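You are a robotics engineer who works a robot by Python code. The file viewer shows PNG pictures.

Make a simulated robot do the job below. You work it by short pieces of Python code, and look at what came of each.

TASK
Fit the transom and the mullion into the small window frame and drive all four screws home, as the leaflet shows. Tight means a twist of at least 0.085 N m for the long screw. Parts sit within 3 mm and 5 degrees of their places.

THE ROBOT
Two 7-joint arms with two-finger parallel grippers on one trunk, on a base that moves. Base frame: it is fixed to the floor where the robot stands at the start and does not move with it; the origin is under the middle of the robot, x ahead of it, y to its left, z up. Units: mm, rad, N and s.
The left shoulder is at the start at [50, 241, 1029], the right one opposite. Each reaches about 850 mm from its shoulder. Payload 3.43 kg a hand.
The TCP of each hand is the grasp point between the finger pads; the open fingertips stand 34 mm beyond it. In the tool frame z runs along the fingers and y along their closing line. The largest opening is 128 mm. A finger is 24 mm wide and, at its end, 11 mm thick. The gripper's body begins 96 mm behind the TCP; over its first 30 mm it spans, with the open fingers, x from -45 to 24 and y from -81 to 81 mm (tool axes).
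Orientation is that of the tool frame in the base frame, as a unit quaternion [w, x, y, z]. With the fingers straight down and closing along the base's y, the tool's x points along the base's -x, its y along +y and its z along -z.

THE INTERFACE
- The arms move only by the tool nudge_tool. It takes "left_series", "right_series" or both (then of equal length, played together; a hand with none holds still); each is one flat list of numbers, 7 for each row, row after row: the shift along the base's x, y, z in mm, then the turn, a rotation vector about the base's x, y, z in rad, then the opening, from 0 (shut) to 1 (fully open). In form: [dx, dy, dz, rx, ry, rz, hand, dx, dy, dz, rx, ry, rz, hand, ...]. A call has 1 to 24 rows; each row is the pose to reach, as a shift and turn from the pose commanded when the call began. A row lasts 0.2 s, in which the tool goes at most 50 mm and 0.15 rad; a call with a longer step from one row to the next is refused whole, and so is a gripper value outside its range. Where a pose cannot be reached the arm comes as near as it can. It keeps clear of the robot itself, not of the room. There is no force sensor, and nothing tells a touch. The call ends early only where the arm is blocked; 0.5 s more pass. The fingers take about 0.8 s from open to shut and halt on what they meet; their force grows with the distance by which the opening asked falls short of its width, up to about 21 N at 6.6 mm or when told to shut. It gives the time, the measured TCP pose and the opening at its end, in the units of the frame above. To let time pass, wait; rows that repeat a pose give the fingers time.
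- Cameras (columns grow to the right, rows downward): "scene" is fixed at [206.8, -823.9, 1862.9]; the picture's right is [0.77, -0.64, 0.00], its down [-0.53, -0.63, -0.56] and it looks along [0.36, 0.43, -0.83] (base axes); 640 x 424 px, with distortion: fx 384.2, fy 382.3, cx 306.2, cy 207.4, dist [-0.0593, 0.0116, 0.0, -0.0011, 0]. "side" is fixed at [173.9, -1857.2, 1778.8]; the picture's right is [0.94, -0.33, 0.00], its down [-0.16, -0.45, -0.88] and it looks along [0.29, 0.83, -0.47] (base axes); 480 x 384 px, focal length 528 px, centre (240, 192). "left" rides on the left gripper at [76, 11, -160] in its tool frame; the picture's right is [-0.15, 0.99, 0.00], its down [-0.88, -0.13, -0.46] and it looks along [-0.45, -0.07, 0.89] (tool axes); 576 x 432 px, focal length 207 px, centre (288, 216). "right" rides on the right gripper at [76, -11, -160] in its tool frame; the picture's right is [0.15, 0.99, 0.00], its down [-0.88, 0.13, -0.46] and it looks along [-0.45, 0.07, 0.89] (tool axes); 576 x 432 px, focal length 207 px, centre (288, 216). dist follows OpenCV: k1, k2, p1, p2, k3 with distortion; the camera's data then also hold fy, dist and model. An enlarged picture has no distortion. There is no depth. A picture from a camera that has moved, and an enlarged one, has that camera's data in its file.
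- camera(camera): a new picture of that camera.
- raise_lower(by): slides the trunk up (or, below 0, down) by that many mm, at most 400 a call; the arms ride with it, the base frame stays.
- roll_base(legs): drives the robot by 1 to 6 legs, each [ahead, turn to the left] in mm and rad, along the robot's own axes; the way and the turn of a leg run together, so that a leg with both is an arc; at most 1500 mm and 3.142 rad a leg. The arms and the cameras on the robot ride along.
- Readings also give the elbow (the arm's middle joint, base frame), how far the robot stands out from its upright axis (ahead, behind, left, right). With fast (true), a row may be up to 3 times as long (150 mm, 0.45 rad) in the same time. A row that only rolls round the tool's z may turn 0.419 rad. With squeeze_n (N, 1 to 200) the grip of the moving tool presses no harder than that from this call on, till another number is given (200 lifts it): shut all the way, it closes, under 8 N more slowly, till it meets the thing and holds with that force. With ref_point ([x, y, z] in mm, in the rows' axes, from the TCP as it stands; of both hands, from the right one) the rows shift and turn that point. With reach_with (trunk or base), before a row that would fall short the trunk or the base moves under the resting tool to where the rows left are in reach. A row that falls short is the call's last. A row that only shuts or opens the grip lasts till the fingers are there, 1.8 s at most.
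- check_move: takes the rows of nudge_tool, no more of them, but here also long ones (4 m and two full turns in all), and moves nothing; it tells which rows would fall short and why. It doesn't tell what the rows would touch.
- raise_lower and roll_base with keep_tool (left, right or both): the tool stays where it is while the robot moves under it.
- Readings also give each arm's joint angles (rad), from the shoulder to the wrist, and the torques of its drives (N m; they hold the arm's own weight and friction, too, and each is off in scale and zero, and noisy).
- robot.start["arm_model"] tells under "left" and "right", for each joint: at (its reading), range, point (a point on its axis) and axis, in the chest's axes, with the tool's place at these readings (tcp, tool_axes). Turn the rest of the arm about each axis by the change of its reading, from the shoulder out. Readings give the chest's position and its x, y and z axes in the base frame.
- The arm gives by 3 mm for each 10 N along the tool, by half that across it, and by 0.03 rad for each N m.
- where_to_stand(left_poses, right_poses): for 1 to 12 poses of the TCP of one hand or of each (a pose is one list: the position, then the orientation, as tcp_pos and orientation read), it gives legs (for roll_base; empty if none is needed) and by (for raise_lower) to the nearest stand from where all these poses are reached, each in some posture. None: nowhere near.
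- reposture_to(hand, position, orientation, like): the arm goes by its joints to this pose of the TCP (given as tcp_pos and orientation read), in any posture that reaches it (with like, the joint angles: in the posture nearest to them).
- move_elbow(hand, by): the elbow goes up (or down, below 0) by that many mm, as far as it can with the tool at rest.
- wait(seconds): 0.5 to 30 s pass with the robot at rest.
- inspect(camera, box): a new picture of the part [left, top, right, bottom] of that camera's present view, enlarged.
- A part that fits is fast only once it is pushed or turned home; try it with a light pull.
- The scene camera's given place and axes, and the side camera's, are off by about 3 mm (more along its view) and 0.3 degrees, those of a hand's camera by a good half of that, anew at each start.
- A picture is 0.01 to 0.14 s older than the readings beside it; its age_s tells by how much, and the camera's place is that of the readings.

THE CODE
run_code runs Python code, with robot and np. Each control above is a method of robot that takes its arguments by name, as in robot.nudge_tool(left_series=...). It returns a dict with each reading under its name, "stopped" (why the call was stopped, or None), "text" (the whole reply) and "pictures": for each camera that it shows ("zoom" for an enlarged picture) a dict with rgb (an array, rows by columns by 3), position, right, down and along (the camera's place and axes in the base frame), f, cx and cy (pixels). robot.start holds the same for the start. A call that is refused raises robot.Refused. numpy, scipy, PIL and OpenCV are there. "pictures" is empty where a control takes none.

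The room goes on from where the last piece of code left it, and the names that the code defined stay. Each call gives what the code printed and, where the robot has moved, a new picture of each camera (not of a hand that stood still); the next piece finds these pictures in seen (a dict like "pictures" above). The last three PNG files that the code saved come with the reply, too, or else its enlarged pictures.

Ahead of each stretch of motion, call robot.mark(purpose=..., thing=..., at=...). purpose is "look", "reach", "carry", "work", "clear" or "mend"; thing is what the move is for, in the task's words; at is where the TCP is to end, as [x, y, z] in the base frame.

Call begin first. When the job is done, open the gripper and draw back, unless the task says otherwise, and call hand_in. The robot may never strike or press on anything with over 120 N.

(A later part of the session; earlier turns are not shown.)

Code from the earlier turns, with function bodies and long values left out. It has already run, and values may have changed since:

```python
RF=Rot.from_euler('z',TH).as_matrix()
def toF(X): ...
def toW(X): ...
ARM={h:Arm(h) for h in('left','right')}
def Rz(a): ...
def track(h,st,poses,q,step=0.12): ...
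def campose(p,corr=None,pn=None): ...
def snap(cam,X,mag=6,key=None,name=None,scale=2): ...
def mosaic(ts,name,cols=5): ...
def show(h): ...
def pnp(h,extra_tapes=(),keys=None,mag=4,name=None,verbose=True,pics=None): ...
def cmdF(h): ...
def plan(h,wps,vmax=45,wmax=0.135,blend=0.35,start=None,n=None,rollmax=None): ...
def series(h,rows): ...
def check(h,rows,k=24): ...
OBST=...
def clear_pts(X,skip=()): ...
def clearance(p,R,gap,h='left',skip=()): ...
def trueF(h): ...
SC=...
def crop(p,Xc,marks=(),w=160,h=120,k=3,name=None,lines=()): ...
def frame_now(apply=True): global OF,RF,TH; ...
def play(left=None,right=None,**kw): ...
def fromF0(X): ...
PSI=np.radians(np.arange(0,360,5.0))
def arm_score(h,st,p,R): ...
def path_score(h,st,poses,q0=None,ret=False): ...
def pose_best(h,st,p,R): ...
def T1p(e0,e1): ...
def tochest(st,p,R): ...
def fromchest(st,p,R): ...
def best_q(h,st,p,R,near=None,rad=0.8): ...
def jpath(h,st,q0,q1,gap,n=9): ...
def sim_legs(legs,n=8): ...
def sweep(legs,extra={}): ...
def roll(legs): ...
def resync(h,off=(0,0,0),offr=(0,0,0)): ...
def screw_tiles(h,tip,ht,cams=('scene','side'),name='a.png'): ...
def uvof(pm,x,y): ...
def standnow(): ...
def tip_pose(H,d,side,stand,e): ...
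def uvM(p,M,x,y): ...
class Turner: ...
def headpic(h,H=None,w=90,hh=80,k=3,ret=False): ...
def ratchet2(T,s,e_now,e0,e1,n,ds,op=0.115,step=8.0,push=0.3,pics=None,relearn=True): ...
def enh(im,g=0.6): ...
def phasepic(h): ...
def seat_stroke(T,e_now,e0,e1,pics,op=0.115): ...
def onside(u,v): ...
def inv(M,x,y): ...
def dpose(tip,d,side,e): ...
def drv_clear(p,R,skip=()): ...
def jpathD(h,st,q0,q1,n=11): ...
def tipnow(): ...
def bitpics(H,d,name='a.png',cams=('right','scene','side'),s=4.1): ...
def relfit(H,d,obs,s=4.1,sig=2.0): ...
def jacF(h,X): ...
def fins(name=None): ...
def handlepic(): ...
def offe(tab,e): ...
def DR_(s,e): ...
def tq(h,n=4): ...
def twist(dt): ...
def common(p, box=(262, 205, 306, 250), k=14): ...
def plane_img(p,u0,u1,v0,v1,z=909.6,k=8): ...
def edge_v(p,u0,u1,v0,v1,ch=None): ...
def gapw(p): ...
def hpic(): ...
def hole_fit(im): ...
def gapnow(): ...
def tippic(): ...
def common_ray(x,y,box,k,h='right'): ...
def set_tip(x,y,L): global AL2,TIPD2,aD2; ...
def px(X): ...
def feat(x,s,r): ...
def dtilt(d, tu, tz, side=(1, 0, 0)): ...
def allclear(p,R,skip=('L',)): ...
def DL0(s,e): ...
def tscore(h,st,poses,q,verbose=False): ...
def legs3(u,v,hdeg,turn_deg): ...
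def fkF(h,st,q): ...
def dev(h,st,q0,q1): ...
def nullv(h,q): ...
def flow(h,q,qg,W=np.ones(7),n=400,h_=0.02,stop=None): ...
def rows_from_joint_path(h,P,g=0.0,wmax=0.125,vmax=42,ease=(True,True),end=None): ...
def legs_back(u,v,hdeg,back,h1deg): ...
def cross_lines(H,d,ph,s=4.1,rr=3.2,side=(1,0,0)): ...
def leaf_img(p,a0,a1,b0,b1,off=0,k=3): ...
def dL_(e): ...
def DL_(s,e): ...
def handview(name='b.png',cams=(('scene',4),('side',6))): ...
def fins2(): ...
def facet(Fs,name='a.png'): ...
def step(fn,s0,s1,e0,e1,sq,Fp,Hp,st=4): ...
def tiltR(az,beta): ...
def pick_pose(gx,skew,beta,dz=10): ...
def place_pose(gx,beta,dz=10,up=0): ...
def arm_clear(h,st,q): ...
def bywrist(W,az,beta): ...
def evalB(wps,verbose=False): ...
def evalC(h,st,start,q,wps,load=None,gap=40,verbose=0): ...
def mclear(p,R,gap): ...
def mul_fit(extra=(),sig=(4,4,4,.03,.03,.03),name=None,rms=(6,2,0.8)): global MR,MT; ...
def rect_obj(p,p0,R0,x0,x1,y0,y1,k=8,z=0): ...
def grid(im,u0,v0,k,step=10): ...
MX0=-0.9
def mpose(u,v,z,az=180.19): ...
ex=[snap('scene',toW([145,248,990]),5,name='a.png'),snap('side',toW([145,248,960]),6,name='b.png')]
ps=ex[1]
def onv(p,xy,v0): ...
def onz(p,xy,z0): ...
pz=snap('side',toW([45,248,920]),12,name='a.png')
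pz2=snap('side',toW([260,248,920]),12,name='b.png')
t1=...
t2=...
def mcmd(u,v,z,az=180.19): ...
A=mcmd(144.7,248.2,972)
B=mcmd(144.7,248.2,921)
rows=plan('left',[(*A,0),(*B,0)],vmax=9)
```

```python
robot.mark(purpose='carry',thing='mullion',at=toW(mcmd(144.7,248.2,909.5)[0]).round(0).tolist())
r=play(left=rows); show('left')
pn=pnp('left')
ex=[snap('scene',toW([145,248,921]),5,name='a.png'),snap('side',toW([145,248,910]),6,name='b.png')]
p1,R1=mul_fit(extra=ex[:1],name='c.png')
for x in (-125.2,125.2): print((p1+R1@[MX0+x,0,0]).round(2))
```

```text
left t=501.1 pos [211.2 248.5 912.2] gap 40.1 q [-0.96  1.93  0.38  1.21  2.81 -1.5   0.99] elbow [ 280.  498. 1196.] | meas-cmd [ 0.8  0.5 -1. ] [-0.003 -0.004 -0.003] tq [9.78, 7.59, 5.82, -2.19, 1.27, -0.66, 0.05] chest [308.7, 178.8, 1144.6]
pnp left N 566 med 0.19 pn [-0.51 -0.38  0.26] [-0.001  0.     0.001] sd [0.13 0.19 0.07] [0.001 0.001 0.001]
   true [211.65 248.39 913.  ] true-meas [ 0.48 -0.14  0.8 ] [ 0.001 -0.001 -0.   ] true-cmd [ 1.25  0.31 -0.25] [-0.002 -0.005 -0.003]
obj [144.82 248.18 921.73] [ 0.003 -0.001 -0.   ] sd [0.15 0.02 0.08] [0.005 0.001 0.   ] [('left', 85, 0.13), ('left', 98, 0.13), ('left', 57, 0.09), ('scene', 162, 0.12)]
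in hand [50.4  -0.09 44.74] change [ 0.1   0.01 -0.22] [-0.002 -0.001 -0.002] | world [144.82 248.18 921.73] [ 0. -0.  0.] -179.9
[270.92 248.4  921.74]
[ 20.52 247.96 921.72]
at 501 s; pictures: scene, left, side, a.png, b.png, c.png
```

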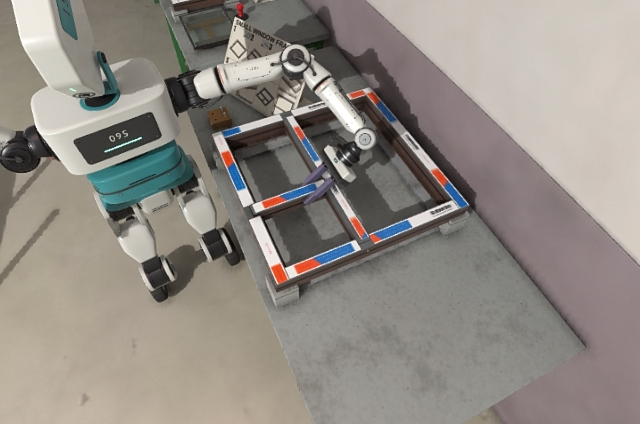

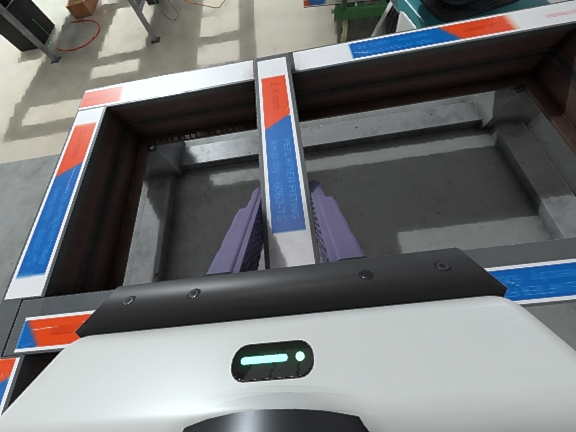

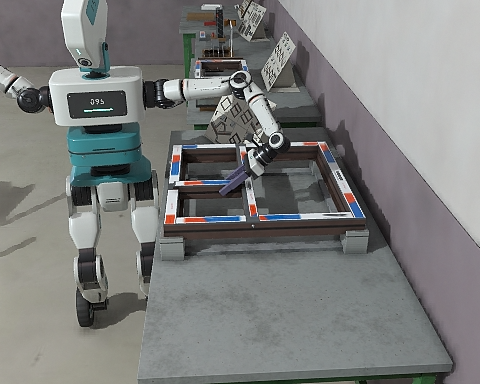

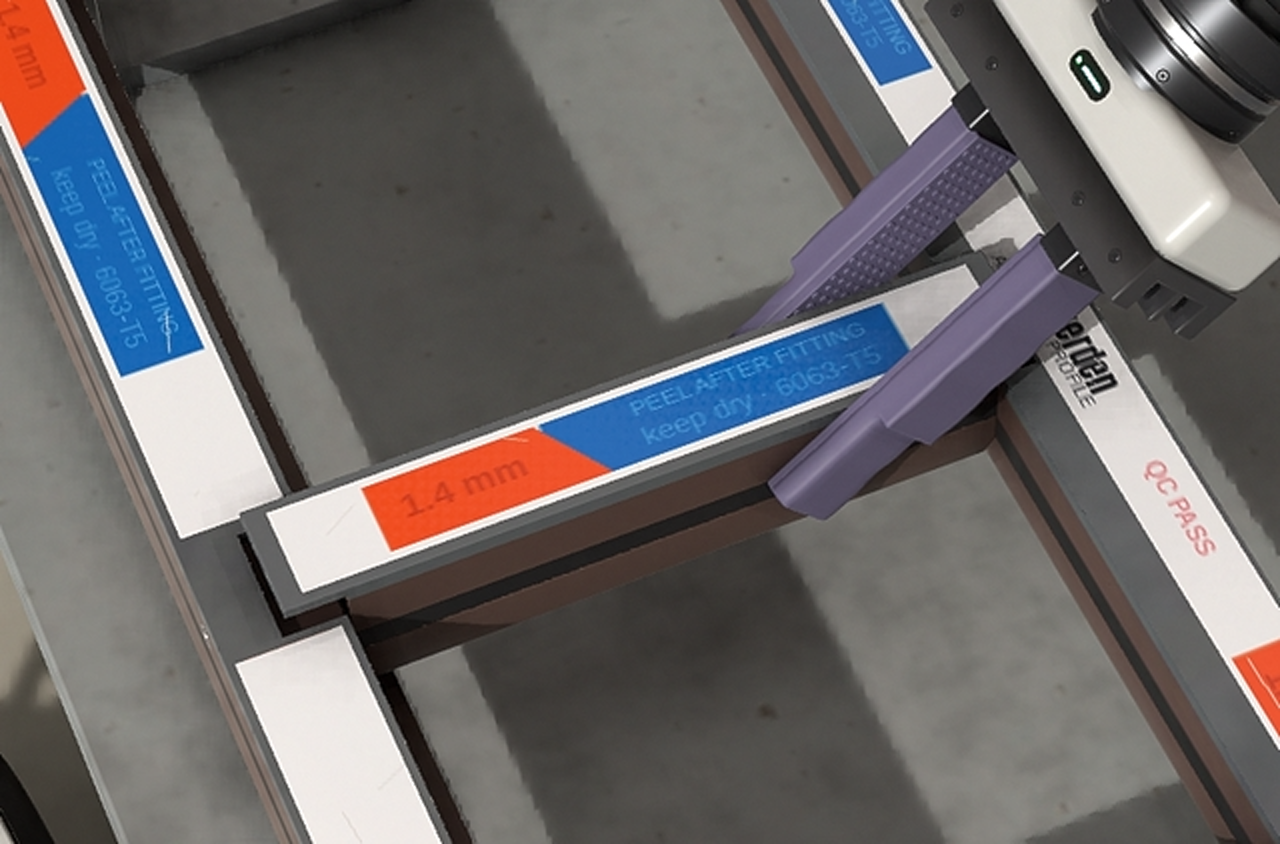

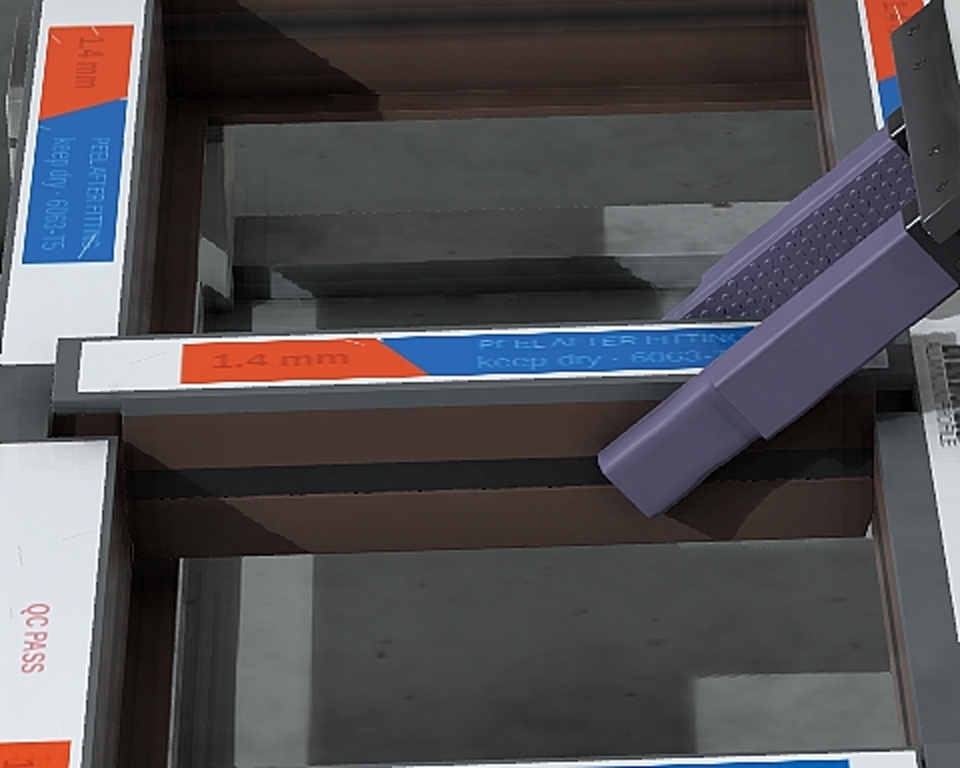

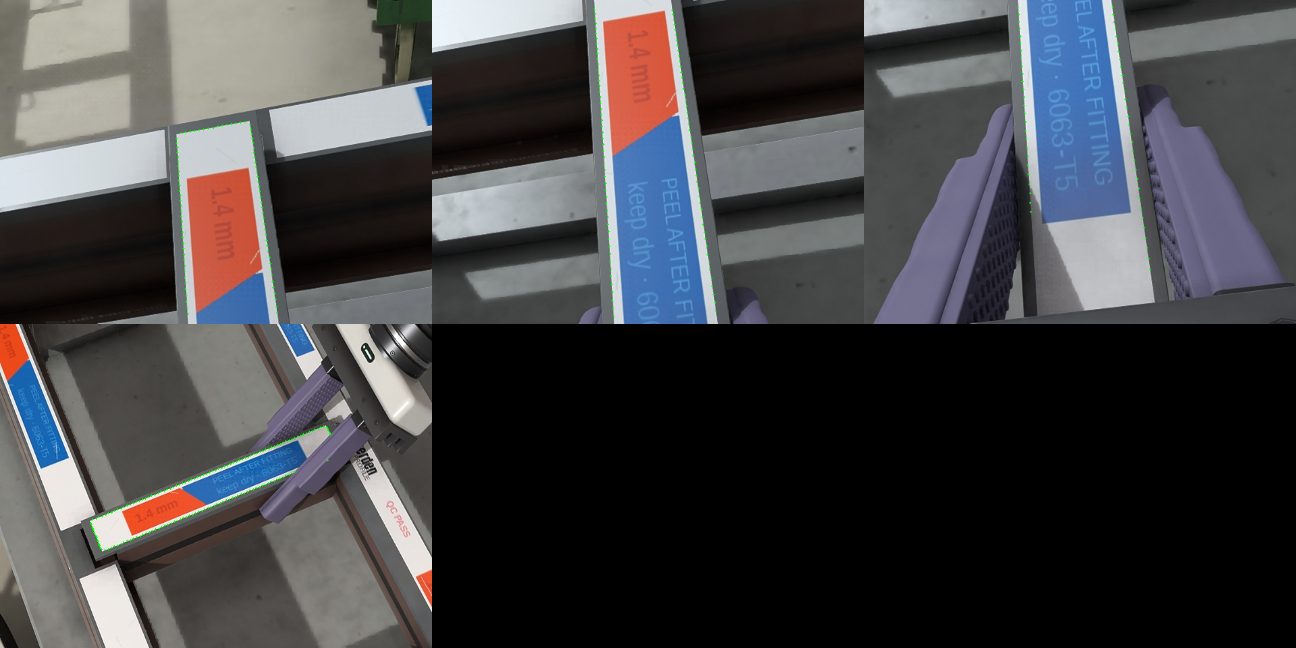

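```python
A=mcmd(145.1,248.2,908.3)
rows=plan('left',[(*A,0)],vmax=4)
r=play(left=rows); show('left')
pn=pnp('left')
ex=[snap('scene',toW([145,248,910]),5,name='a.png'),snap('side',toW([145,248,900]),6,name='b.png')]
p1,R1=mul_fit(extra=ex[:1],name='c.png')
for x in (-125.2,125.2): print((p1+R1@[MX0+x,0,0]).round(2))
```

```text
left t=502.5 pos [210.5 249.3 900.3] gap 39.9 q [-1.02  1.94  0.39  1.19  2.84 -1.49  0.96] elbow [ 278.  491. 1195.] | meas-cmd [0.8 1.1 0.5] [ 0.002 -0.    -0.002] tq [8.37, 6.41, 4.55, -1.84, 0.94, -0.2, 0.08] chest [308.5, 179.2, 1144.7]
pnp left N 513 med 0.2 pn [-1.39  1.28  0.9 ] [ 0.    -0.     0.002] sd [0.12 0.18 0.06] [0.001 0.    0.001]
   true [211.39 248.6  900.82] true-meas [ 0.85 -0.7   0.52] [-0.001 -0.001  0.001] true-cmd [1.62 0.4  1.01] [ 0.001 -0.002 -0.001]
obj [144.48 248.13 909.61] [ 0.    -0.003  0.   ] sd [0.15 0.02 0.08] [0.005 0.001 0.   ] [('left', 85, 0.12), ('left', 100, 0.1), ('left', 56, 0.07), ('scene', 162, 0.08)]
in hand [50.31 -0.13 44.98] change [-0.09 -0.03  0.23] [ 0.    -0.003 -0.   ] | world [144.48 248.13 909.61] [ 0.003  0.001 -0.   ] -179.71
[270.58 248.77 909.49]
[ 20.18 247.5  909.72]
at 503 s; pictures: scene, left, side, a.png, b.png, c.png
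```

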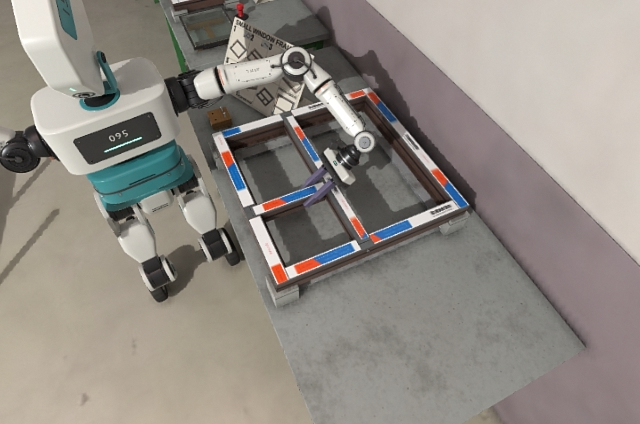

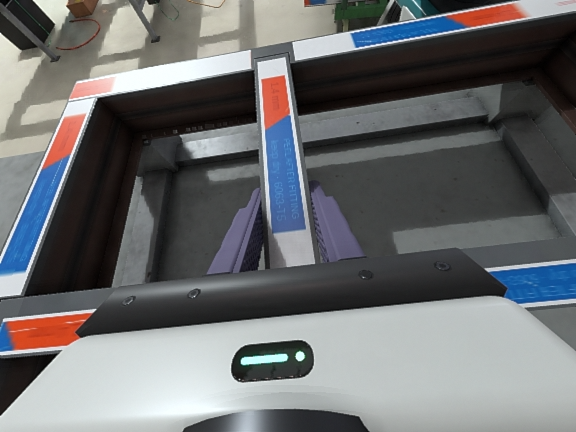

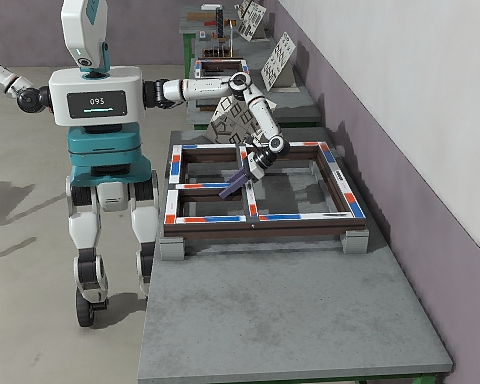

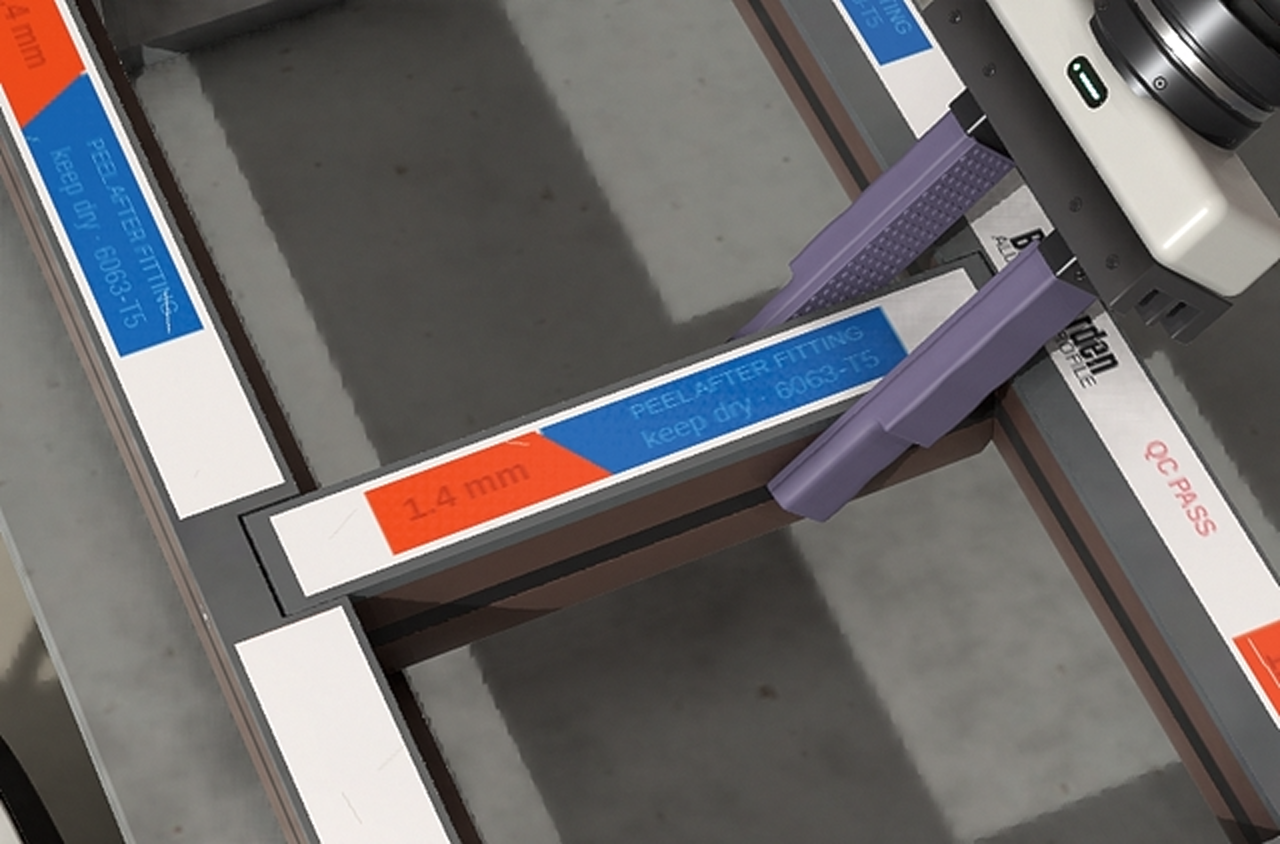

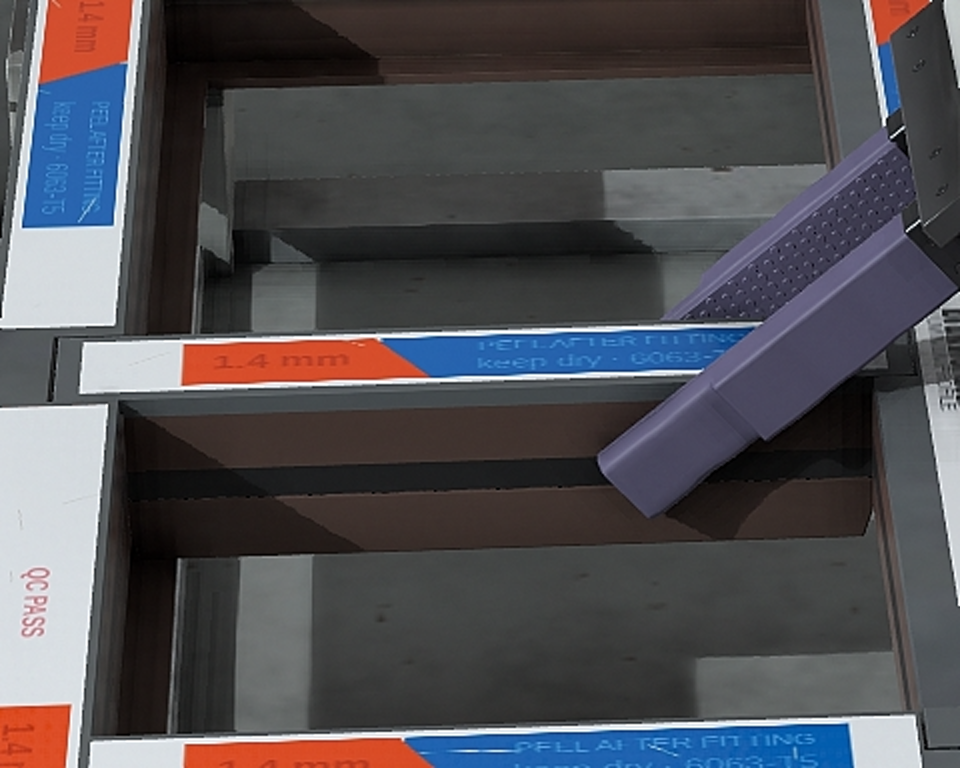

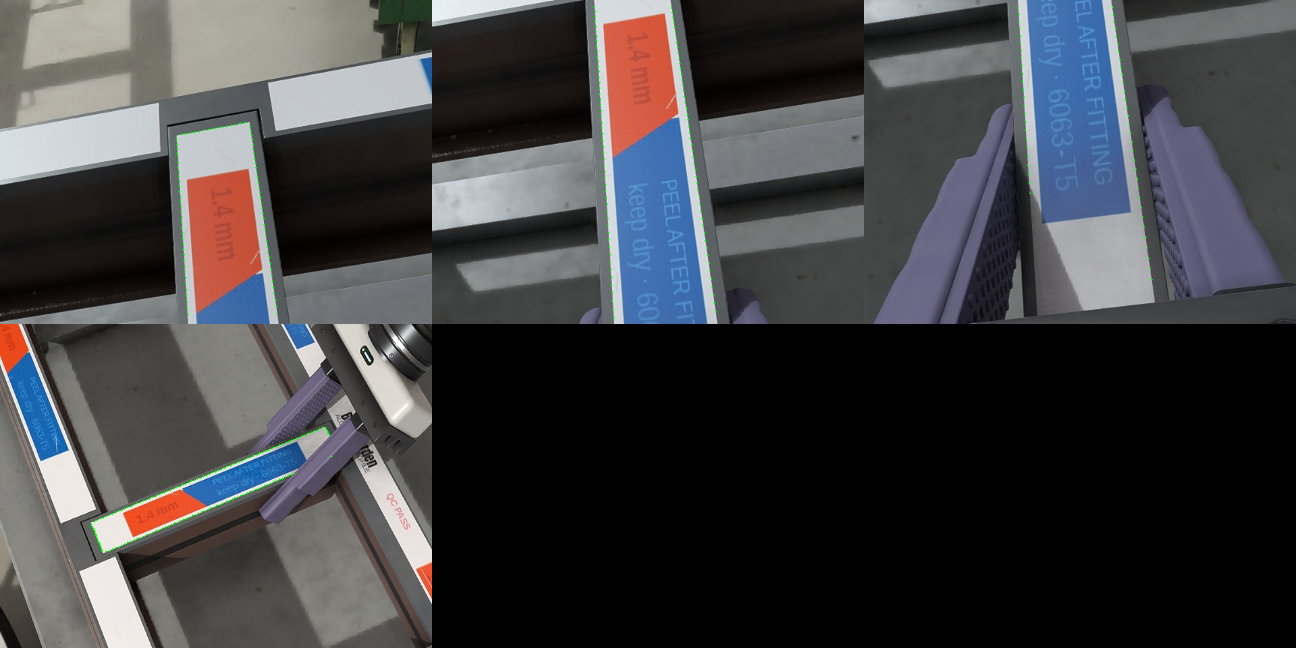

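```python
print(ARM['left'].rg.T.round(2)); print(ARM['right'].rg.T.round(2))
frame_now(apply=False)
print(fromF0(SC['b']),fromF0(SC['d']))
```

```text
[[-1.15 -0.4  -2.57  0.03 -2.86 -2.01 -3.  ]
 [ 2.97  2.57  2.57  2.51  2.86  2.01  3.  ]]
[[-1.15 -0.4  -2.57  0.03 -2.86 -2.01 -3.  ]
 [ 2.97  2.57  2.57  2.51  2.86  2.01  3.  ]]
obj [320.01 307.99   0.  ] [ 0.  0. -0.] sd [0.03 0.03 0.01] [0. 0. 0.] [('scene', 215, 0.2), ('scene', 292, 0.41), ('scene', 195, 0.22), ('scene', 243, 0.27), ('scene', 235, 0.39), ('scene', 249, 0.19), ('scene', 166, 0.26), ('side', 147, 0.3), ('side', 229, 0.25), ('side', 234, 0.19)]
[ 88.81  829.042 837.6  ] [ 88.864 789.042 837.6  ]
at 503 s; pictures: 1238_zoom.png, 1239_zoom.png, 1240_zoom.png
```

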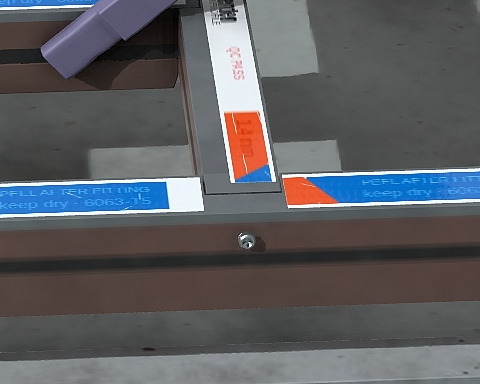

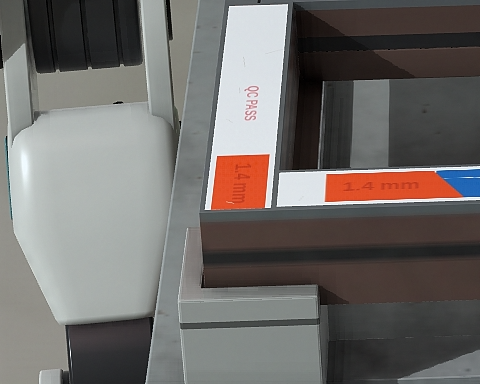

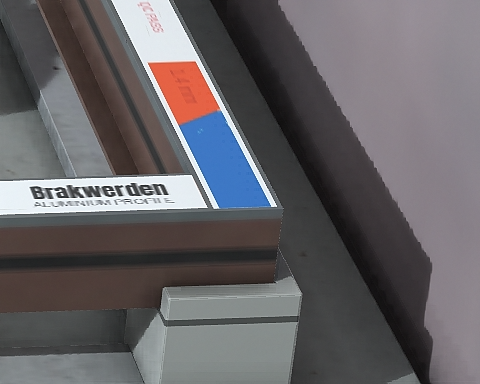

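```python
import time, itertools
OBST['mullion']=([19,228,854],[271,268.5,910])
HF=np.array([-1.1,248.2,893.8]); dF=np.array([1.,0,0])
SD=fromF0(SC['d']); SB=fromF0(SC['b'])
def coR(d,e):
    # tool z along d (horizontal); e=0: camera (tool x) up; e grows clockwise seen along d
    d=np.array(d,float); x=np.array([0,0,1.]); x=x-d*(x@d); x/=np.linalg.norm(x); R=np.stack([x,np.cross(d,x),d],1); return R@Rz(np.radians(e))
set_tip(132,408,157.5)
Lpick=[(SD+[0,0,30+k],tiltR(0,0)) for k in(0,70)]
def lpick(st):
    return max((min(pose_best('left',st,p,tiltR(az,0)) for p,R in Lpick),az) for az in(-90,0,90))
def lfront(st):
    return max((path_score('left',st,[(HF-dF*(34+s),coR(dF,e)) for s in(65,30,2)]),e) for e in(-90,0,90))
ES=np.arange(-30,211,20)
def rfront(st):
    P=[dpose(HF-dF*2,dF,(0,-1,0),e) for e in ES]
    return [round(pose_best('right',st,p,R),2) for p,R in P]
t0=time.time()
for st in [(-560,430,-30,1144.6),(-600,450,-20,1144.6),(-520,480,-45,1144.6),(-560,500,0,1144.6)]:
    print(st,lpick(st),lfront(st),rfront(st))
print(time.time()-t0)
print(ES, [ (dpose(HF,dF,(0,-1,0),e)[0]-236*dpose(HF,dF,(0,-1,0),e)[1][:,2]).round(0) for e in (0,90,180)])
```

```text
tip [141.93  -4.18  92.15] was [144.7   -2.37  90.35]
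64.35198274999999
(-560, 430, -30, 1144.6) (0.6893561525919689, 90) (0.22, 90) [-0.26, -0.25, -0.2, -0.04, 0.16, 0.42, 0.53, 0.53, 0.59, 0.73, 0.84, 0.83, 0.7]
(-600, 450, -20, 1144.6) (0.4537475090963586, 90) (0.27, 90) [-0.04, -0.05, -0.05, 0.08, 0.31, 0.58, 0.52, 0.52, 0.6, 0.74, 0.85, 0.86, 0.69]
(-520, 480, -45, 1144.6) (0.7587496624509917, 90) (0.12, 90) [-0.15, -0.16, -0.15, -0.05, 0.16, 0.39, 0.59, 0.65, 0.78, 0.82, 0.82, 0.67, 0.45]
(-560, 500, 0, 1144.6) (0.18176093190506715, 90) (-0.36, 90) [0.06, -0.03, 0.01, 0.18, 0.21, 0.08, 0.04, 0.1, 0.24, 0.44, 0.65, 0.85, 0.68]
0.6576950550079346
[-30 -10  10  30  50  70  90 110 130 150 170 190 210] [array([-271.,  483.,  891.]), array([-271.,  251., 1128.]), array([-271.,   14.,  897.])]
at 503 s; pictures: none, as the robot has not moved
```

```python
ES=np.arange(-30,251,20)
res=[]; t0=time.time()
for u,v,h in itertools.product((-680,-620,-560,-500,-440),(300,360,420,480,540,600),(-75,-60,-45,-30,-15)):
    st=(u,v,h,1144.6)
    a=lfront(st)
    if a[0]<0.2: continue
    b=lpick(st)
    if b[0]<0.15: continue
    c=rfront(st); run=best=0; end=0
    for i,x in enumerate(c):
        run=run+1 if x>0.25 else 0
        if run>best: best=run; end=i
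    res.append((min(a[0],b[0],0.5)+0.03*best,st,a,(round(b[0],2),b[1]),ES[end-best+1],ES[end]))
res.sort(key=lambda r:-r[0])
for r in res[:25]: print(r)
print(time.time()-t0)
```

```text
(0.6499999999999999, (-620, 420, -30, 1144.6), (0.41, 90), (0.44, 90), np.int64(70), np.int64(210))
(0.6100000000000001, (-620, 480, -30, 1144.6), (0.34, 90), (0.56, 90), np.int64(50), np.int64(210))
(0.57, (-560, 420, -15, 1144.6), (0.24, 90), (0.51, 90), np.int64(50), np.int64(250))
(0.55, (-620, 420, -45, 1144.6), (0.4, 90), (0.59, 90), np.int64(110), np.int64(190))
(0.55, (-560, 360, -15, 1144.6), (0.25, 90), (0.43, 90), np.int64(70), np.int64(250))
(0.54, (-620, 480, -45, 1144.6), (0.39, 90), (0.71, 90), np.int64(90), np.int64(170))
(0.54, (-560, 480, -30, 1144.6), (0.24, 90), (0.57, 90), np.int64(50), np.int64(230))
(0.53, (-680, 540, -45, 1144.6), (0.44, 90), (0.45, 90), np.int64(90), np.int64(130))
(0.51, (-620, 360, -45, 1144.6), (0.36, 90), (0.38, 90), np.int64(110), np.int64(190))
(0.51, (-560, 420, -30, 1144.6), (0.21, 90), (0.69, 0), np.int64(70), np.int64(250))
(0.5, (-680, 540, -60, 1144.6), (0.52, 90), (0.54, 90), np.int64(-10), np.int64(-30))
(0.5, (-680, 600, -75, 1144.6), (0.52, 90), (0.61, 90), np.int64(-10), np.int64(-30))
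(0.5, (-620, 540, -45, 1144.6), (0.35, 90), (0.7, 90), np.int64(70), np.int64(150))
(0.48, (-560, 360, -30, 1144.6), (0.21, 90), (0.66, 90), np.int64(90), np.int64(250))
(0.47, (-680, 600, -60, 1144.6), (0.47, 90), (0.64, 90), np.int64(-10), np.int64(-30))
(0.47, (-620, 480, -75, 1144.6), (0.47, 90), (0.52, 90), np.int64(-10), np.int64(-30))
(0.47, (-620, 540, -75, 1144.6), (0.47, 90), (0.64, 90), np.int64(-10), np.int64(-30))
(0.46031219079333996, (-680, 540, -75, 1144.6), (0.54, 90), (0.46, 90), np.int64(-10), np.int64(-30))
(0.44999999999999996, (-620, 540, -30, 1144.6), (0.21, 90), (0.58, 90), np.int64(50), np.int64(190))
(0.44999999999999996, (-560, 540, -45, 1144.6), (0.24, 90), (0.71, 90), np.int64(50), np.int64(170))
(0.44, (-620, 540, -60, 1144.6), (0.44, 90), (0.76, 90), np.int64(-10), np.int64(-30))
(0.44, (-620, 600, -75, 1144.6), (0.44, 90), (0.72, -90), np.int64(-10), np.int64(-30))
(0.44, (-560, 480, -45, 1144.6), (0.23, 90), (0.74, 0), np.int64(70), np.int64(190))
(0.4375184956268009, (-560, 300, -15, 1144.6), (0.27, 90), (0.17, 90), np.int64(90), np.int64(250))
(0.4357940545574314, (-620, 360, -30, 1144.6), (0.4, 90), (0.23, 90), np.int64(90), np.int64(210))
15.698776721954346
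at 503 s; pictures: none, as the robot has not moved
```

```python
S1=(-605,445,-28,1144.6)
RV=tiltR(0,0)
pk=[(SD+[0,0,30],RV),(SD+[0,0,60],RV),(SD+[0,0,110],RV)]
wp=[(np.array([10,660,1000.]),tiltR(-10,25)),(np.array([-110,420,965.]),tiltR(-5,70)),(HF-dF*(34+75),coR(dF,0)),(HF-dF*34,coR(dF,0))]
B=plan('left',[(*w,0) for w in pk[1:]+wp],start=(*pk[0],0))
sc,path=path_score('left',S1,[(b[0],b[1]) for b in B[::2]],ret=True); print(sc)
for q,E in path: print(q.round(2),E.round(0))
print(tscore('left',S1,[(b[0],b[1]) for b in B],path[0][0],verbose=3))
print('right',rfront(S1))
```

```text
-9.0
[ 1.98  0.49  2.38  0.96 -2.55 -1.1   2.59] [-152.  655. 1237.]
[ 2.34  0.6   2.64  1.09 -3.13 -1.06  2.85] [-192.  705. 1307.]
[ 2.39  0.07  2.25  1.7  -2.22 -0.8   2.18] [-237.  565. 1362.]
[ 2.82  0.18  2.64  2.14 -2.41 -0.15  2.24] [-318.  640. 1427.]
[ 2.79  0.08  2.93  2.45  0.21 -0.47 -0.11] [-323.  601. 1427.]
[ 2.55 -0.14 -2.94  2.53  0.63 -1.05 -0.01] [-305.  506. 1389.]
[ 2.6  -0.99 -2.82  2.3   1.1  -0.82  0.37] [-482.  355. 1276.]
[ 2.09 -0.7  -2.79  1.88  1.24 -1.43 -0.08] [-357.  354. 1244.]
[ 1.82 -0.92  3.12  1.48  1.45 -1.31 -0.21] [-398.  329. 1172.]
[ 1.76 -0.64 -3.03  1.4   1.16 -1.44 -0.3 ] [-319.  353. 1172.]
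(-9, 0, None)
right [-0.27, -0.18, -0.14, 0.01, 0.22, 0.45, 0.68, 0.68, 0.76, 0.86, 0.82, 0.74, 0.52, 0.24, -9]
at 503 s; pictures: none, as the robot has not moved
```

```python
def tops(h,st,p,R,thr=0.15):
    Q,m,E=arm_score(h,st,p,R); out=[]
    for b in range(Q.shape[0]):
        i=m[b].argmax()
        if m[b,i]>thr: out.append((round(float(m[b,i]),2),Q[b,i].round(2),E[i].round(0)))
    return out
print(arm_score('left',S1,*pk[0])[0].shape)
for az in(-90,0,45,90,135,180):
    print('pick',az); [print('   ',*o) for o in tops('left',S1,SD+[0,0,30],tiltR(az,0))]
for e in(-90,0,90,180):
    print('front',e); [print('   ',*o) for o in tops('left',S1,HF-dF*45,coR(dF,e))]
```

```text
(4, 72, 7)
pick -90
    0.57 [ 1.7   0.34  1.95  0.96 -1.93 -1.31  0.84] [-140.  607. 1175.]
    0.57 [ 1.7   0.34  1.95  0.96  1.21  1.31 -2.31] [-140.  607. 1175.]
    0.16 [-0.99  2.25 -0.    0.96  2.64 -1.06  1.52] [-181.  765. 1235.]
    0.16 [-0.99  2.25 -0.    0.96 -0.5   1.06 -1.62] [-181.  765. 1235.]
pick 0
    0.57 [ 1.7   0.34  1.95  0.96 -1.93 -1.31  2.41] [-140.  607. 1175.]
    0.57 [ 1.7   0.34  1.95  0.96  1.21  1.31 -0.74] [-140.  607. 1175.]
    0.16 [-0.99  2.25 -0.    0.96 -0.5   1.06 -0.05] [-181.  765. 1235.]
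pick 45
    0.57 [ 1.61  1.23 -1.8   0.96  1.69 -1.42 -2.15] [-206.  830. 1145.]
    0.57 [1.7  0.34 1.95 0.96 1.21 1.31 0.05] [-140.  607. 1175.]
    0.16 [-0.99  2.25 -0.    0.96  2.64 -1.06 -2.41] [-181.  765. 1235.]
    0.16 [-0.99  2.25 -0.    0.96 -0.5   1.06  0.73] [-181.  765. 1235.]
pick 90
    0.57 [ 1.7   0.34  1.95  0.96 -1.93 -1.31 -2.31] [-140.  607. 1175.]
    0.57 [1.7  0.34 1.95 0.96 1.21 1.31 0.84] [-140.  607. 1175.]
    0.16 [-0.99  2.25 -0.    0.96  2.64 -1.06 -1.62] [-181.  765. 1235.]
    0.16 [-0.99  2.25 -0.    0.96 -0.5   1.06  1.52] [-181.  765. 1235.]
pick 135
    0.57 [ 1.7   0.34  1.95  0.96 -1.93 -1.31 -1.52] [-140.  607. 1175.]
    0.57 [1.7  0.34 1.95 0.96 1.21 1.31 1.62] [-140.  607. 1175.]
    0.16 [-0.99  2.25 -0.    0.96  2.64 -1.06 -0.84] [-181.  765. 1235.]
    0.16 [-0.99  2.25 -0.    0.96 -0.5   1.06  2.3 ] [-181.  765. 1235.]
pick 180
    0.57 [ 1.7   0.34  1.95  0.96 -1.93 -1.31 -0.74] [-140.  607. 1175.]
    0.57 [1.7  0.34 1.95 0.96 1.21 1.31 2.41] [-140.  607. 1175.]
    0.16 [-0.99  2.25 -0.    0.96  2.64 -1.06 -0.05] [-181.  765. 1235.]
front -90
    0.44 [ 0.56  0.04 -1.1   1.42 -1.05 -1.56 -0.08] [-297.  548.  887.]
front 0
    0.44 [ 0.56  0.04 -1.1   1.42 -1.05 -1.56 -1.65] [-297.  548.  887.]
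    0.44 [ 0.56  0.04 -1.1   1.42  2.09  1.56  1.49] [-297.  548.  887.]
front 90
    0.44 [ 0.56  0.04 -1.1   1.42  2.09  1.56 -0.08] [-297.  548.  887.]
front 180
    0.44 [ 0.56  0.04 -1.1   1.42 -1.05 -1.56  1.49] [-297.  548.  887.]
    0.44 [ 0.56  0.04 -1.1   1.42  2.09  1.56 -1.65] [-297.  548.  887.]
at 503 s; pictures: none, as the robot has not moved
```

```python
p,R=cmdF('left')
p=p+[0,0,0]
for sgn in(-1,1):
    rows=[(p,R@Rz(sgn*0.2*i),0.5) for i in range(1,16)]
    t=robot.check_move(left_series=series('left',rows))['text']; print(sgn,t)
```

```text
-1 left hand would fall short: row 11, 12, 13, 14, 15 (row 11: joint 5, 7 at its end (1 is at the shoulder); short by 0.0 mm and 0.14 rad; another posture of the arm reaches the last pose; with reach_with the robot looks for a place from which the rows are in reach)
1 every row is in reach
at 503 s; pictures: scene, side
```

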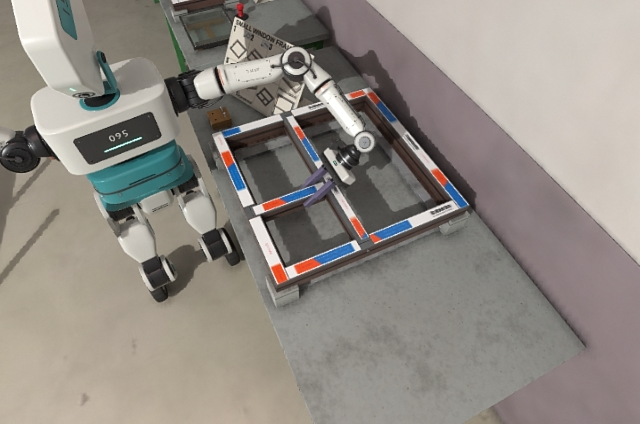

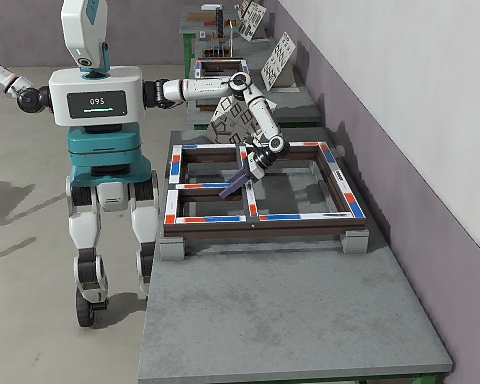

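```python
def sc_no7(h,st,p,R,q6max=None):
    o=arm_score(h,st,p,R); o2=arm_score(h,st,p,R@Rz(1.6))
    if o is None: return None
    Q=o[0]; m=np.maximum(o[1],o2[1])
    if q6max: m=np.minimum(m,q6max-np.abs(Q[...,5])+0.3)
    return Q,m,o[2]
def path6(h,st,poses,q6max=1.35,ret=False):
    val=None; hist=[]
    for k,(p,R) in enumerate(poses):
        o=sc_no7(h,st,p,R,q6max if k==len(poses)-1 else None)
        if o is None: return -9
        Q=o[0].reshape(-1,7); m=o[1].ravel()
        if val is None: val=m.copy(); hist.append((Q,None,o[2]))
        else:
            D=np.abs(Q[:,None,:6]-Qp[None,:,:6]).max(2); V=np.where(D<0.75,val[None]-0.02*D,-9); j=V.argmax(1); val=np.minimum(V.max(1),m); hist.append((Q,j,o[2]))
        Qp=Q
    if not ret: return round(float(val.max()),2)
    i=int(val.argmax()); out=[]
    for Q,j,E in hist[::-1]:
        out.append((Q[i],E[i%len(PSI)]))
        if j is not None: i=j[i]
    return round(float(val.max()),2),out[::-1]
res=[]; t0=time.time()
for u,v,h,z in itertools.product((-740,-700,-660,-620,-580),(320,370,420,470,520),(-50,-35,-20,-5),(1144.6,1040)):
    st=(u,v,h,z)
    o=sc_no7('left',st,HF-dF*40,coR(dF,0),1.35)
    if o is None or o[1].max()<0.15: continue
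    a=o[1].max(); o=sc_no7('left',st,SD+[0,0,30],RV); b=-9 if o is None else o[1].max()
    c=rfront(st); run=best=0; end=0
    for i,x in enumerate(c):
        run=run+1 if x>0.25 else 0
        if run>best: best=run; end=i
    res.append((round(min(a,b,0.5)+0.03*best,2),st,round(a,2),round(b,2),int(ES[end-best+1]),int(ES[end])))
res.sort(key=lambda r:-r[0])
for r in res[:20]: print(r)
print(time.time()-t0)
st=standnow(); o=sc_no7('left',st,SD+[0,0,30],RV); print('pick from here',None if o is None else o[1].max())
```

```text
(np.float64(0.61), (-620, 370, -35, 1040), np.float64(0.35), np.float64(0.34), 90, 250)
(np.float64(0.59), (-620, 420, -35, 1040), np.float64(0.32), np.float64(0.5), 90, 250)
(np.float64(0.58), (-580, 370, -20, 1144.6), np.float64(0.28), np.float64(0.42), 70, 250)
(np.float64(0.57), (-620, 370, -35, 1144.6), np.float64(0.37), np.float64(0.36), 90, 210)
(np.float64(0.57), (-620, 420, -35, 1144.6), np.float64(0.36), np.float64(0.51), 90, 210)
(np.float64(0.57), (-580, 370, -20, 1040), np.float64(0.27), np.float64(0.4), 70, 250)
(np.float64(0.56), (-580, 320, -35, 1040), np.float64(0.29), np.float64(0.44), 90, 250)
(np.float64(0.54), (-660, 470, -35, 1040), np.float64(0.33), np.float64(0.3), 70, 210)
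(np.float64(0.54), (-620, 470, -35, 1040), np.float64(0.24), np.float64(0.6), 70, 250)
(np.float64(0.53), (-580, 320, -35, 1144.6), np.float64(0.32), np.float64(0.45), 110, 230)
(np.float64(0.53), (-580, 420, -35, 1040), np.float64(0.23), np.float64(0.69), 70, 250)
(np.float64(0.53), (-580, 420, -20, 1040), np.float64(0.2), np.float64(0.52), 50, 250)
(np.float64(0.52), (-620, 370, -50, 1144.6), np.float64(0.47), np.float64(0.43), 130, 170)
(np.float64(0.52), (-580, 420, -20, 1144.6), np.float64(0.22), np.float64(0.54), 70, 250)
(np.float64(0.51), (-620, 470, -35, 1144.6), np.float64(0.3), np.float64(0.62), 70, 190)
(np.float64(0.51), (-620, 520, -35, 1040), np.float64(0.18), np.float64(0.64), 50, 250)
(np.float64(0.5), (-660, 470, -35, 1144.6), np.float64(0.35), np.float64(0.32), 70, 170)
(np.float64(0.5), (-580, 370, -35, 1144.6), np.float64(0.26), np.float64(0.62), 90, 230)
(np.float64(0.49), (-620, 420, -50, 1040), np.float64(0.34), np.float64(0.59), 110, 190)
(np.float64(0.48), (-660, 520, -35, 1040), np.float64(0.27), np.float64(0.4), 70, 190)
8.013490676879883
pick from here 0.07727698507671255
at 503 s; pictures: none, as the robot has not moved
```

```python
S1=(-605,395,-28,1144.6)
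def pathto(az_mid):
    wp=[(SD+[0,0,60],RV),(SD+[0,0,110],RV),(np.array([0,640,1000.]),tiltR(az_mid,30)),(np.array([-110,400,960.]),tiltR(az_mid*0.6,70)),(HF-dF*(34+75),coR(dF,0)),(HF-dF*34,coR(dF,0))]
    return plan('left',[(*w,0) for w in wp],start=(SD+[0,0,30],RV,0))
for azm in(-40,-20,0):
    B=pathto(azm)
    sc,path=path6('left',S1,[(b[0],b[1]) for b in B[::2]]+[B[-1][:2]],ret=True); print(azm,sc,len(B))
    if sc>0:
        for q,E in path: print('  ',q.round(2),E.round(0))
print('right',rfront(S1))
```

```text
-40 -0.13 22
-20 -0.11 20
0 -0.08 19
right [-9, -0.32, -0.2, -0.09, 0.09, 0.32, 0.56, 0.68, 0.72, 0.8, 0.77, 0.75, 0.6, 0.33, -9]
at 503 s; pictures: none, as the robot has not moved
```

```python
SCR=np.array([[0,0,z] for z in(34,50,67,85)],float)
def evalpath(st,start,q,wps,verbose=0,h='left',load=SCR,gap=9,last_skip=0):
    B=plan(h,[(*w,0) for w in wps],start=(*start,0)); tr=track(h,st,[(r[0],r[1]) for r in B],np.array(q)); rg=ARM[h].rg
    if len(tr)<len(B) or tr[-1][1]>3e-3: return -9,None,B,None
    ms=[np.minimum(q-rg[:,0],rg[:,1]-q).min() for q,e in tr]
    cl=[min(min(clearance(p,R,gap,h)),clear_pts(load@R.T+p) if load is not None else (999,'')) for p,R,g in B]; ac=[arm_clear(h,st,q) for q,e in tr]
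    if verbose:
        for i in range(0,len(B),verbose): print(B[i][0].round(0),tr[i][0].round(2),cl[i],ac[i])
        print(B[-1][0].round(0),tr[-1][0].round(2),cl[-1],ac[-1])
    return round(float(min(ms)),2),tr[-1][0],B,(min(cl[:len(cl)-last_skip]),min(ac))
for az in(-90,-45,0,45,90,180):
    print('pick',az); [print('   ',*o) for o in tops('left',S1,SD+[0,0,30],tiltR(az,0))]
Q,m,E=arm_score('left',S1,SD+[0,0,30],tiltR(-90,0))
for b in range(4):
    for i in range(0,72,3):
        if m[b,i]>0.2: print(b,i,m[b,i].round(2),Q[b,i].round(2),E[i].round(0))
Q,m,E=arm_score('left',S1,HF-dF*40,coR(dF,0))
for b in range(4):
    for i in range(0,72,1):
        if m[b,i]>0.15: print(b,i,m[b,i].round(2),Q[b,i].round(2),E[i].round(0))
```

```text
pick -90
    0.45 [ 1.75  0.52  2.08  0.82 -2.12 -1.27  0.85] [-141.  611. 1183.]
    0.45 [ 1.75  0.52  2.08  0.82  1.03  1.27 -2.29] [-141.  611. 1183.]
pick -45
    0.45 [ 1.75  0.52  2.08  0.82 -2.12 -1.27  1.64] [-141.  611. 1183.]
    0.45 [ 1.75  0.52  2.08  0.82  1.03  1.27 -1.5 ] [-141.  611. 1183.]
pick 0
    0.45 [ 1.75  0.52  2.08  0.82 -2.12 -1.27  2.42] [-141.  611. 1183.]
    0.45 [ 1.75  0.52  2.08  0.82  1.03  1.27 -0.72] [-141.  611. 1183.]
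pick 45
    0.45 [ 1.26  1.24 -1.22  0.82  1.46 -1.54 -2.31] [-212.  784. 1115.]
    0.45 [1.75 0.52 2.08 0.82 1.03 1.27 0.07] [-141.  611. 1183.]
pick 90
    0.45 [ 1.75  0.52  2.08  0.82 -2.12 -1.27 -2.29] [-141.  611. 1183.]
    0.45 [1.75 0.52 2.08 0.82 1.03 1.27 0.85] [-141.  611. 1183.]
pick 180
    0.45 [ 1.75  0.52  2.08  0.82 -2.12 -1.27 -0.72] [-141.  611. 1183.]
    0.45 [1.75 0.52 2.08 0.82 1.03 1.27 2.42] [-141.  611. 1183.]
0 9 0.36 [ 1.82  0.55  2.2   0.82 -2.29 -1.21  0.9 ] [-144.  623. 1196.]
0 12 0.45 [ 1.72  0.5   2.01  0.82 -2.03 -1.3   0.84] [-139.  607. 1175.]
0 15 0.45 [ 1.61  0.47  1.82  0.82 -1.78 -1.4   0.8 ] [-137.  597. 1150.]
0 18 0.45 [ 1.5   0.45  1.63  0.82 -1.54 -1.51  0.79] [-138.  593. 1124.]
0 21 0.4 [ 1.38  0.45  1.44  0.82 -1.3  -1.61  0.81] [-141.  595. 1097.]
0 24 0.3 [ 1.27  0.48  1.25  0.82 -1.06 -1.71  0.85] [-146.  604. 1072.]
0 27 0.21 [ 1.17  0.52  1.06  0.82 -0.81 -1.79  0.91] [-153.  619. 1051.]
0 45 0.21 [ 0.84  1.03 -0.19  0.82  0.81 -1.79  1.5 ] [-205.  755. 1051.]
0 48 0.3 [ 0.92  1.13 -0.5   0.82  1.06 -1.71  1.57] [-210.  770. 1072.]
0 51 0.4 [ 1.08  1.21 -0.9   0.82  1.3  -1.61  1.61] [-212.  781. 1097.]
0 54 0.45 [ 1.36  1.25 -1.4   0.82  1.54 -1.51  1.62] [-211.  785. 1124.]
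0 57 0.45 [ 1.68  1.24 -1.94  0.82  1.78 -1.4   1.61] [-208.  782. 1150.]
1 9 0.36 [ 1.82  0.55  2.2   0.82  0.85  1.21 -2.24] [-144.  623. 1196.]
1 12 0.45 [ 1.72  0.5   2.01  0.82  1.11  1.3  -2.31] [-139.  607. 1175.]
1 15 0.45 [ 1.61  0.47  1.82  0.82  1.36  1.4  -2.34] [-137.  597. 1150.]
1 18 0.45 [ 1.5   0.45  1.63  0.82  1.6   1.51 -2.35] [-138.  593. 1124.]
1 21 0.4 [ 1.38  0.45  1.44  0.82  1.84  1.61 -2.34] [-141.  595. 1097.]
1 24 0.3 [ 1.27  0.48  1.25  0.82  2.08  1.71 -2.3 ] [-146.  604. 1072.]
1 27 0.21 [ 1.17  0.52  1.06  0.82  2.33  1.79 -2.23] [-153.  619. 1051.]
1 45 0.21 [ 0.84  1.03 -0.19  0.82 -2.33  1.79 -1.64] [-205.  755. 1051.]
1 48 0.3 [ 0.92  1.13 -0.5   0.82 -2.08  1.71 -1.57] [-210.  770. 1072.]
1 51 0.4 [ 1.08  1.21 -0.9   0.82 -1.84  1.61 -1.53] [-212.  781. 1097.]
1 54 0.45 [ 1.36  1.25 -1.4   0.82 -1.6   1.51 -1.52] [-211.  785. 1124.]
1 57 0.45 [ 1.68  1.24 -1.94  0.82 -1.36  1.4  -1.53] [-208.  782. 1150.]
0 37 0.16 [ 0.2  -0.06 -0.66  1.6  -1.4  -1.18 -1.82] [-395.  520.  845.]
0 38 0.24 [ 0.24 -0.02 -0.72  1.6  -1.34 -1.24 -1.81] [-379.  527.  847.]
0 39 0.33 [ 0.28  0.03 -0.78  1.6  -1.29 -1.3  -1.79] [-362.  533.  850.]
0 40 0.43 [ 0.33  0.07 -0.85  1.6  -1.23 -1.36 -1.77] [-346.  538.  855.]
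0 41 0.51 [ 0.37  0.11 -0.91  1.6  -1.18 -1.42 -1.75] [-329.  542.  861.]
0 42 0.53 [ 0.42  0.15 -0.98  1.6  -1.12 -1.48 -1.72] [-313.  546.  867.]
0 43 0.47 [ 0.48  0.18 -1.05  1.6  -1.06 -1.54 -1.69] [-297.  548.  875.]
0 44 0.42 [ 0.53  0.21 -1.12  1.6  -1.01 -1.59 -1.66] [-282.  549.  885.]
0 45 0.36 [ 0.59  0.23 -1.2   1.6  -0.94 -1.64 -1.62] [-267.  549.  895.]
0 46 0.31 [ 0.65  0.25 -1.28  1.6  -0.88 -1.69 -1.58] [-253.  548.  906.]
0 47 0.26 [ 0.71  0.27 -1.35  1.6  -0.81 -1.74 -1.54] [-239.  546.  917.]
0 48 0.22 [ 0.78  0.28 -1.43  1.6  -0.75 -1.79 -1.49] [-227.  542.  930.]
0 49 0.18 [ 0.84  0.29 -1.51  1.6  -0.67 -1.83 -1.44] [-216.  538.  943.]
1 37 0.16 [ 0.2  -0.06 -0.66  1.6   1.74  1.18  1.32] [-395.  520.  845.]
1 38 0.24 [ 0.24 -0.02 -0.72  1.6   1.8   1.24  1.34] [-379.  527.  847.]
1 39 0.33 [ 0.28  0.03 -0.78  1.6   1.85  1.3   1.35] [-362.  533.  850.]
1 40 0.43 [ 0.33  0.07 -0.85  1.6   1.91  1.36  1.37] [-346.  538.  855.]
1 41 0.51 [ 0.37  0.11 -0.91  1.6   1.96  1.42  1.4 ] [-329.  542.  861.]
1 42 0.53 [ 0.42  0.15 -0.98  1.6   2.02  1.48  1.42] [-313.  546.  867.]
1 43 0.47 [ 0.48  0.18 -1.05  1.6   2.08  1.54  1.45] [-297.  548.  875.]
1 44 0.42 [ 0.53  0.21 -1.12  1.6   2.14  1.59  1.48] [-282.  549.  885.]
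1 45 0.36 [ 0.59  0.23 -1.2   1.6   2.2   1.64  1.52] [-267.  549.  895.]
1 46 0.31 [ 0.65  0.25 -1.28  1.6   2.26  1.69  1.56] [-253.  548.  906.]
1 47 0.26 [ 0.71  0.27 -1.35  1.6   2.33  1.74  1.6 ] [-239.  546.  917.]
1 48 0.22 [ 0.78  0.28 -1.43  1.6   2.4   1.79  1.65] [-227.  542.  930.]
1 49 0.18 [ 0.84  0.29 -1.51  1.6   2.47  1.83  1.7 ] [-216.  538.  943.]
at 503 s; pictures: none, as the robot has not moved
```

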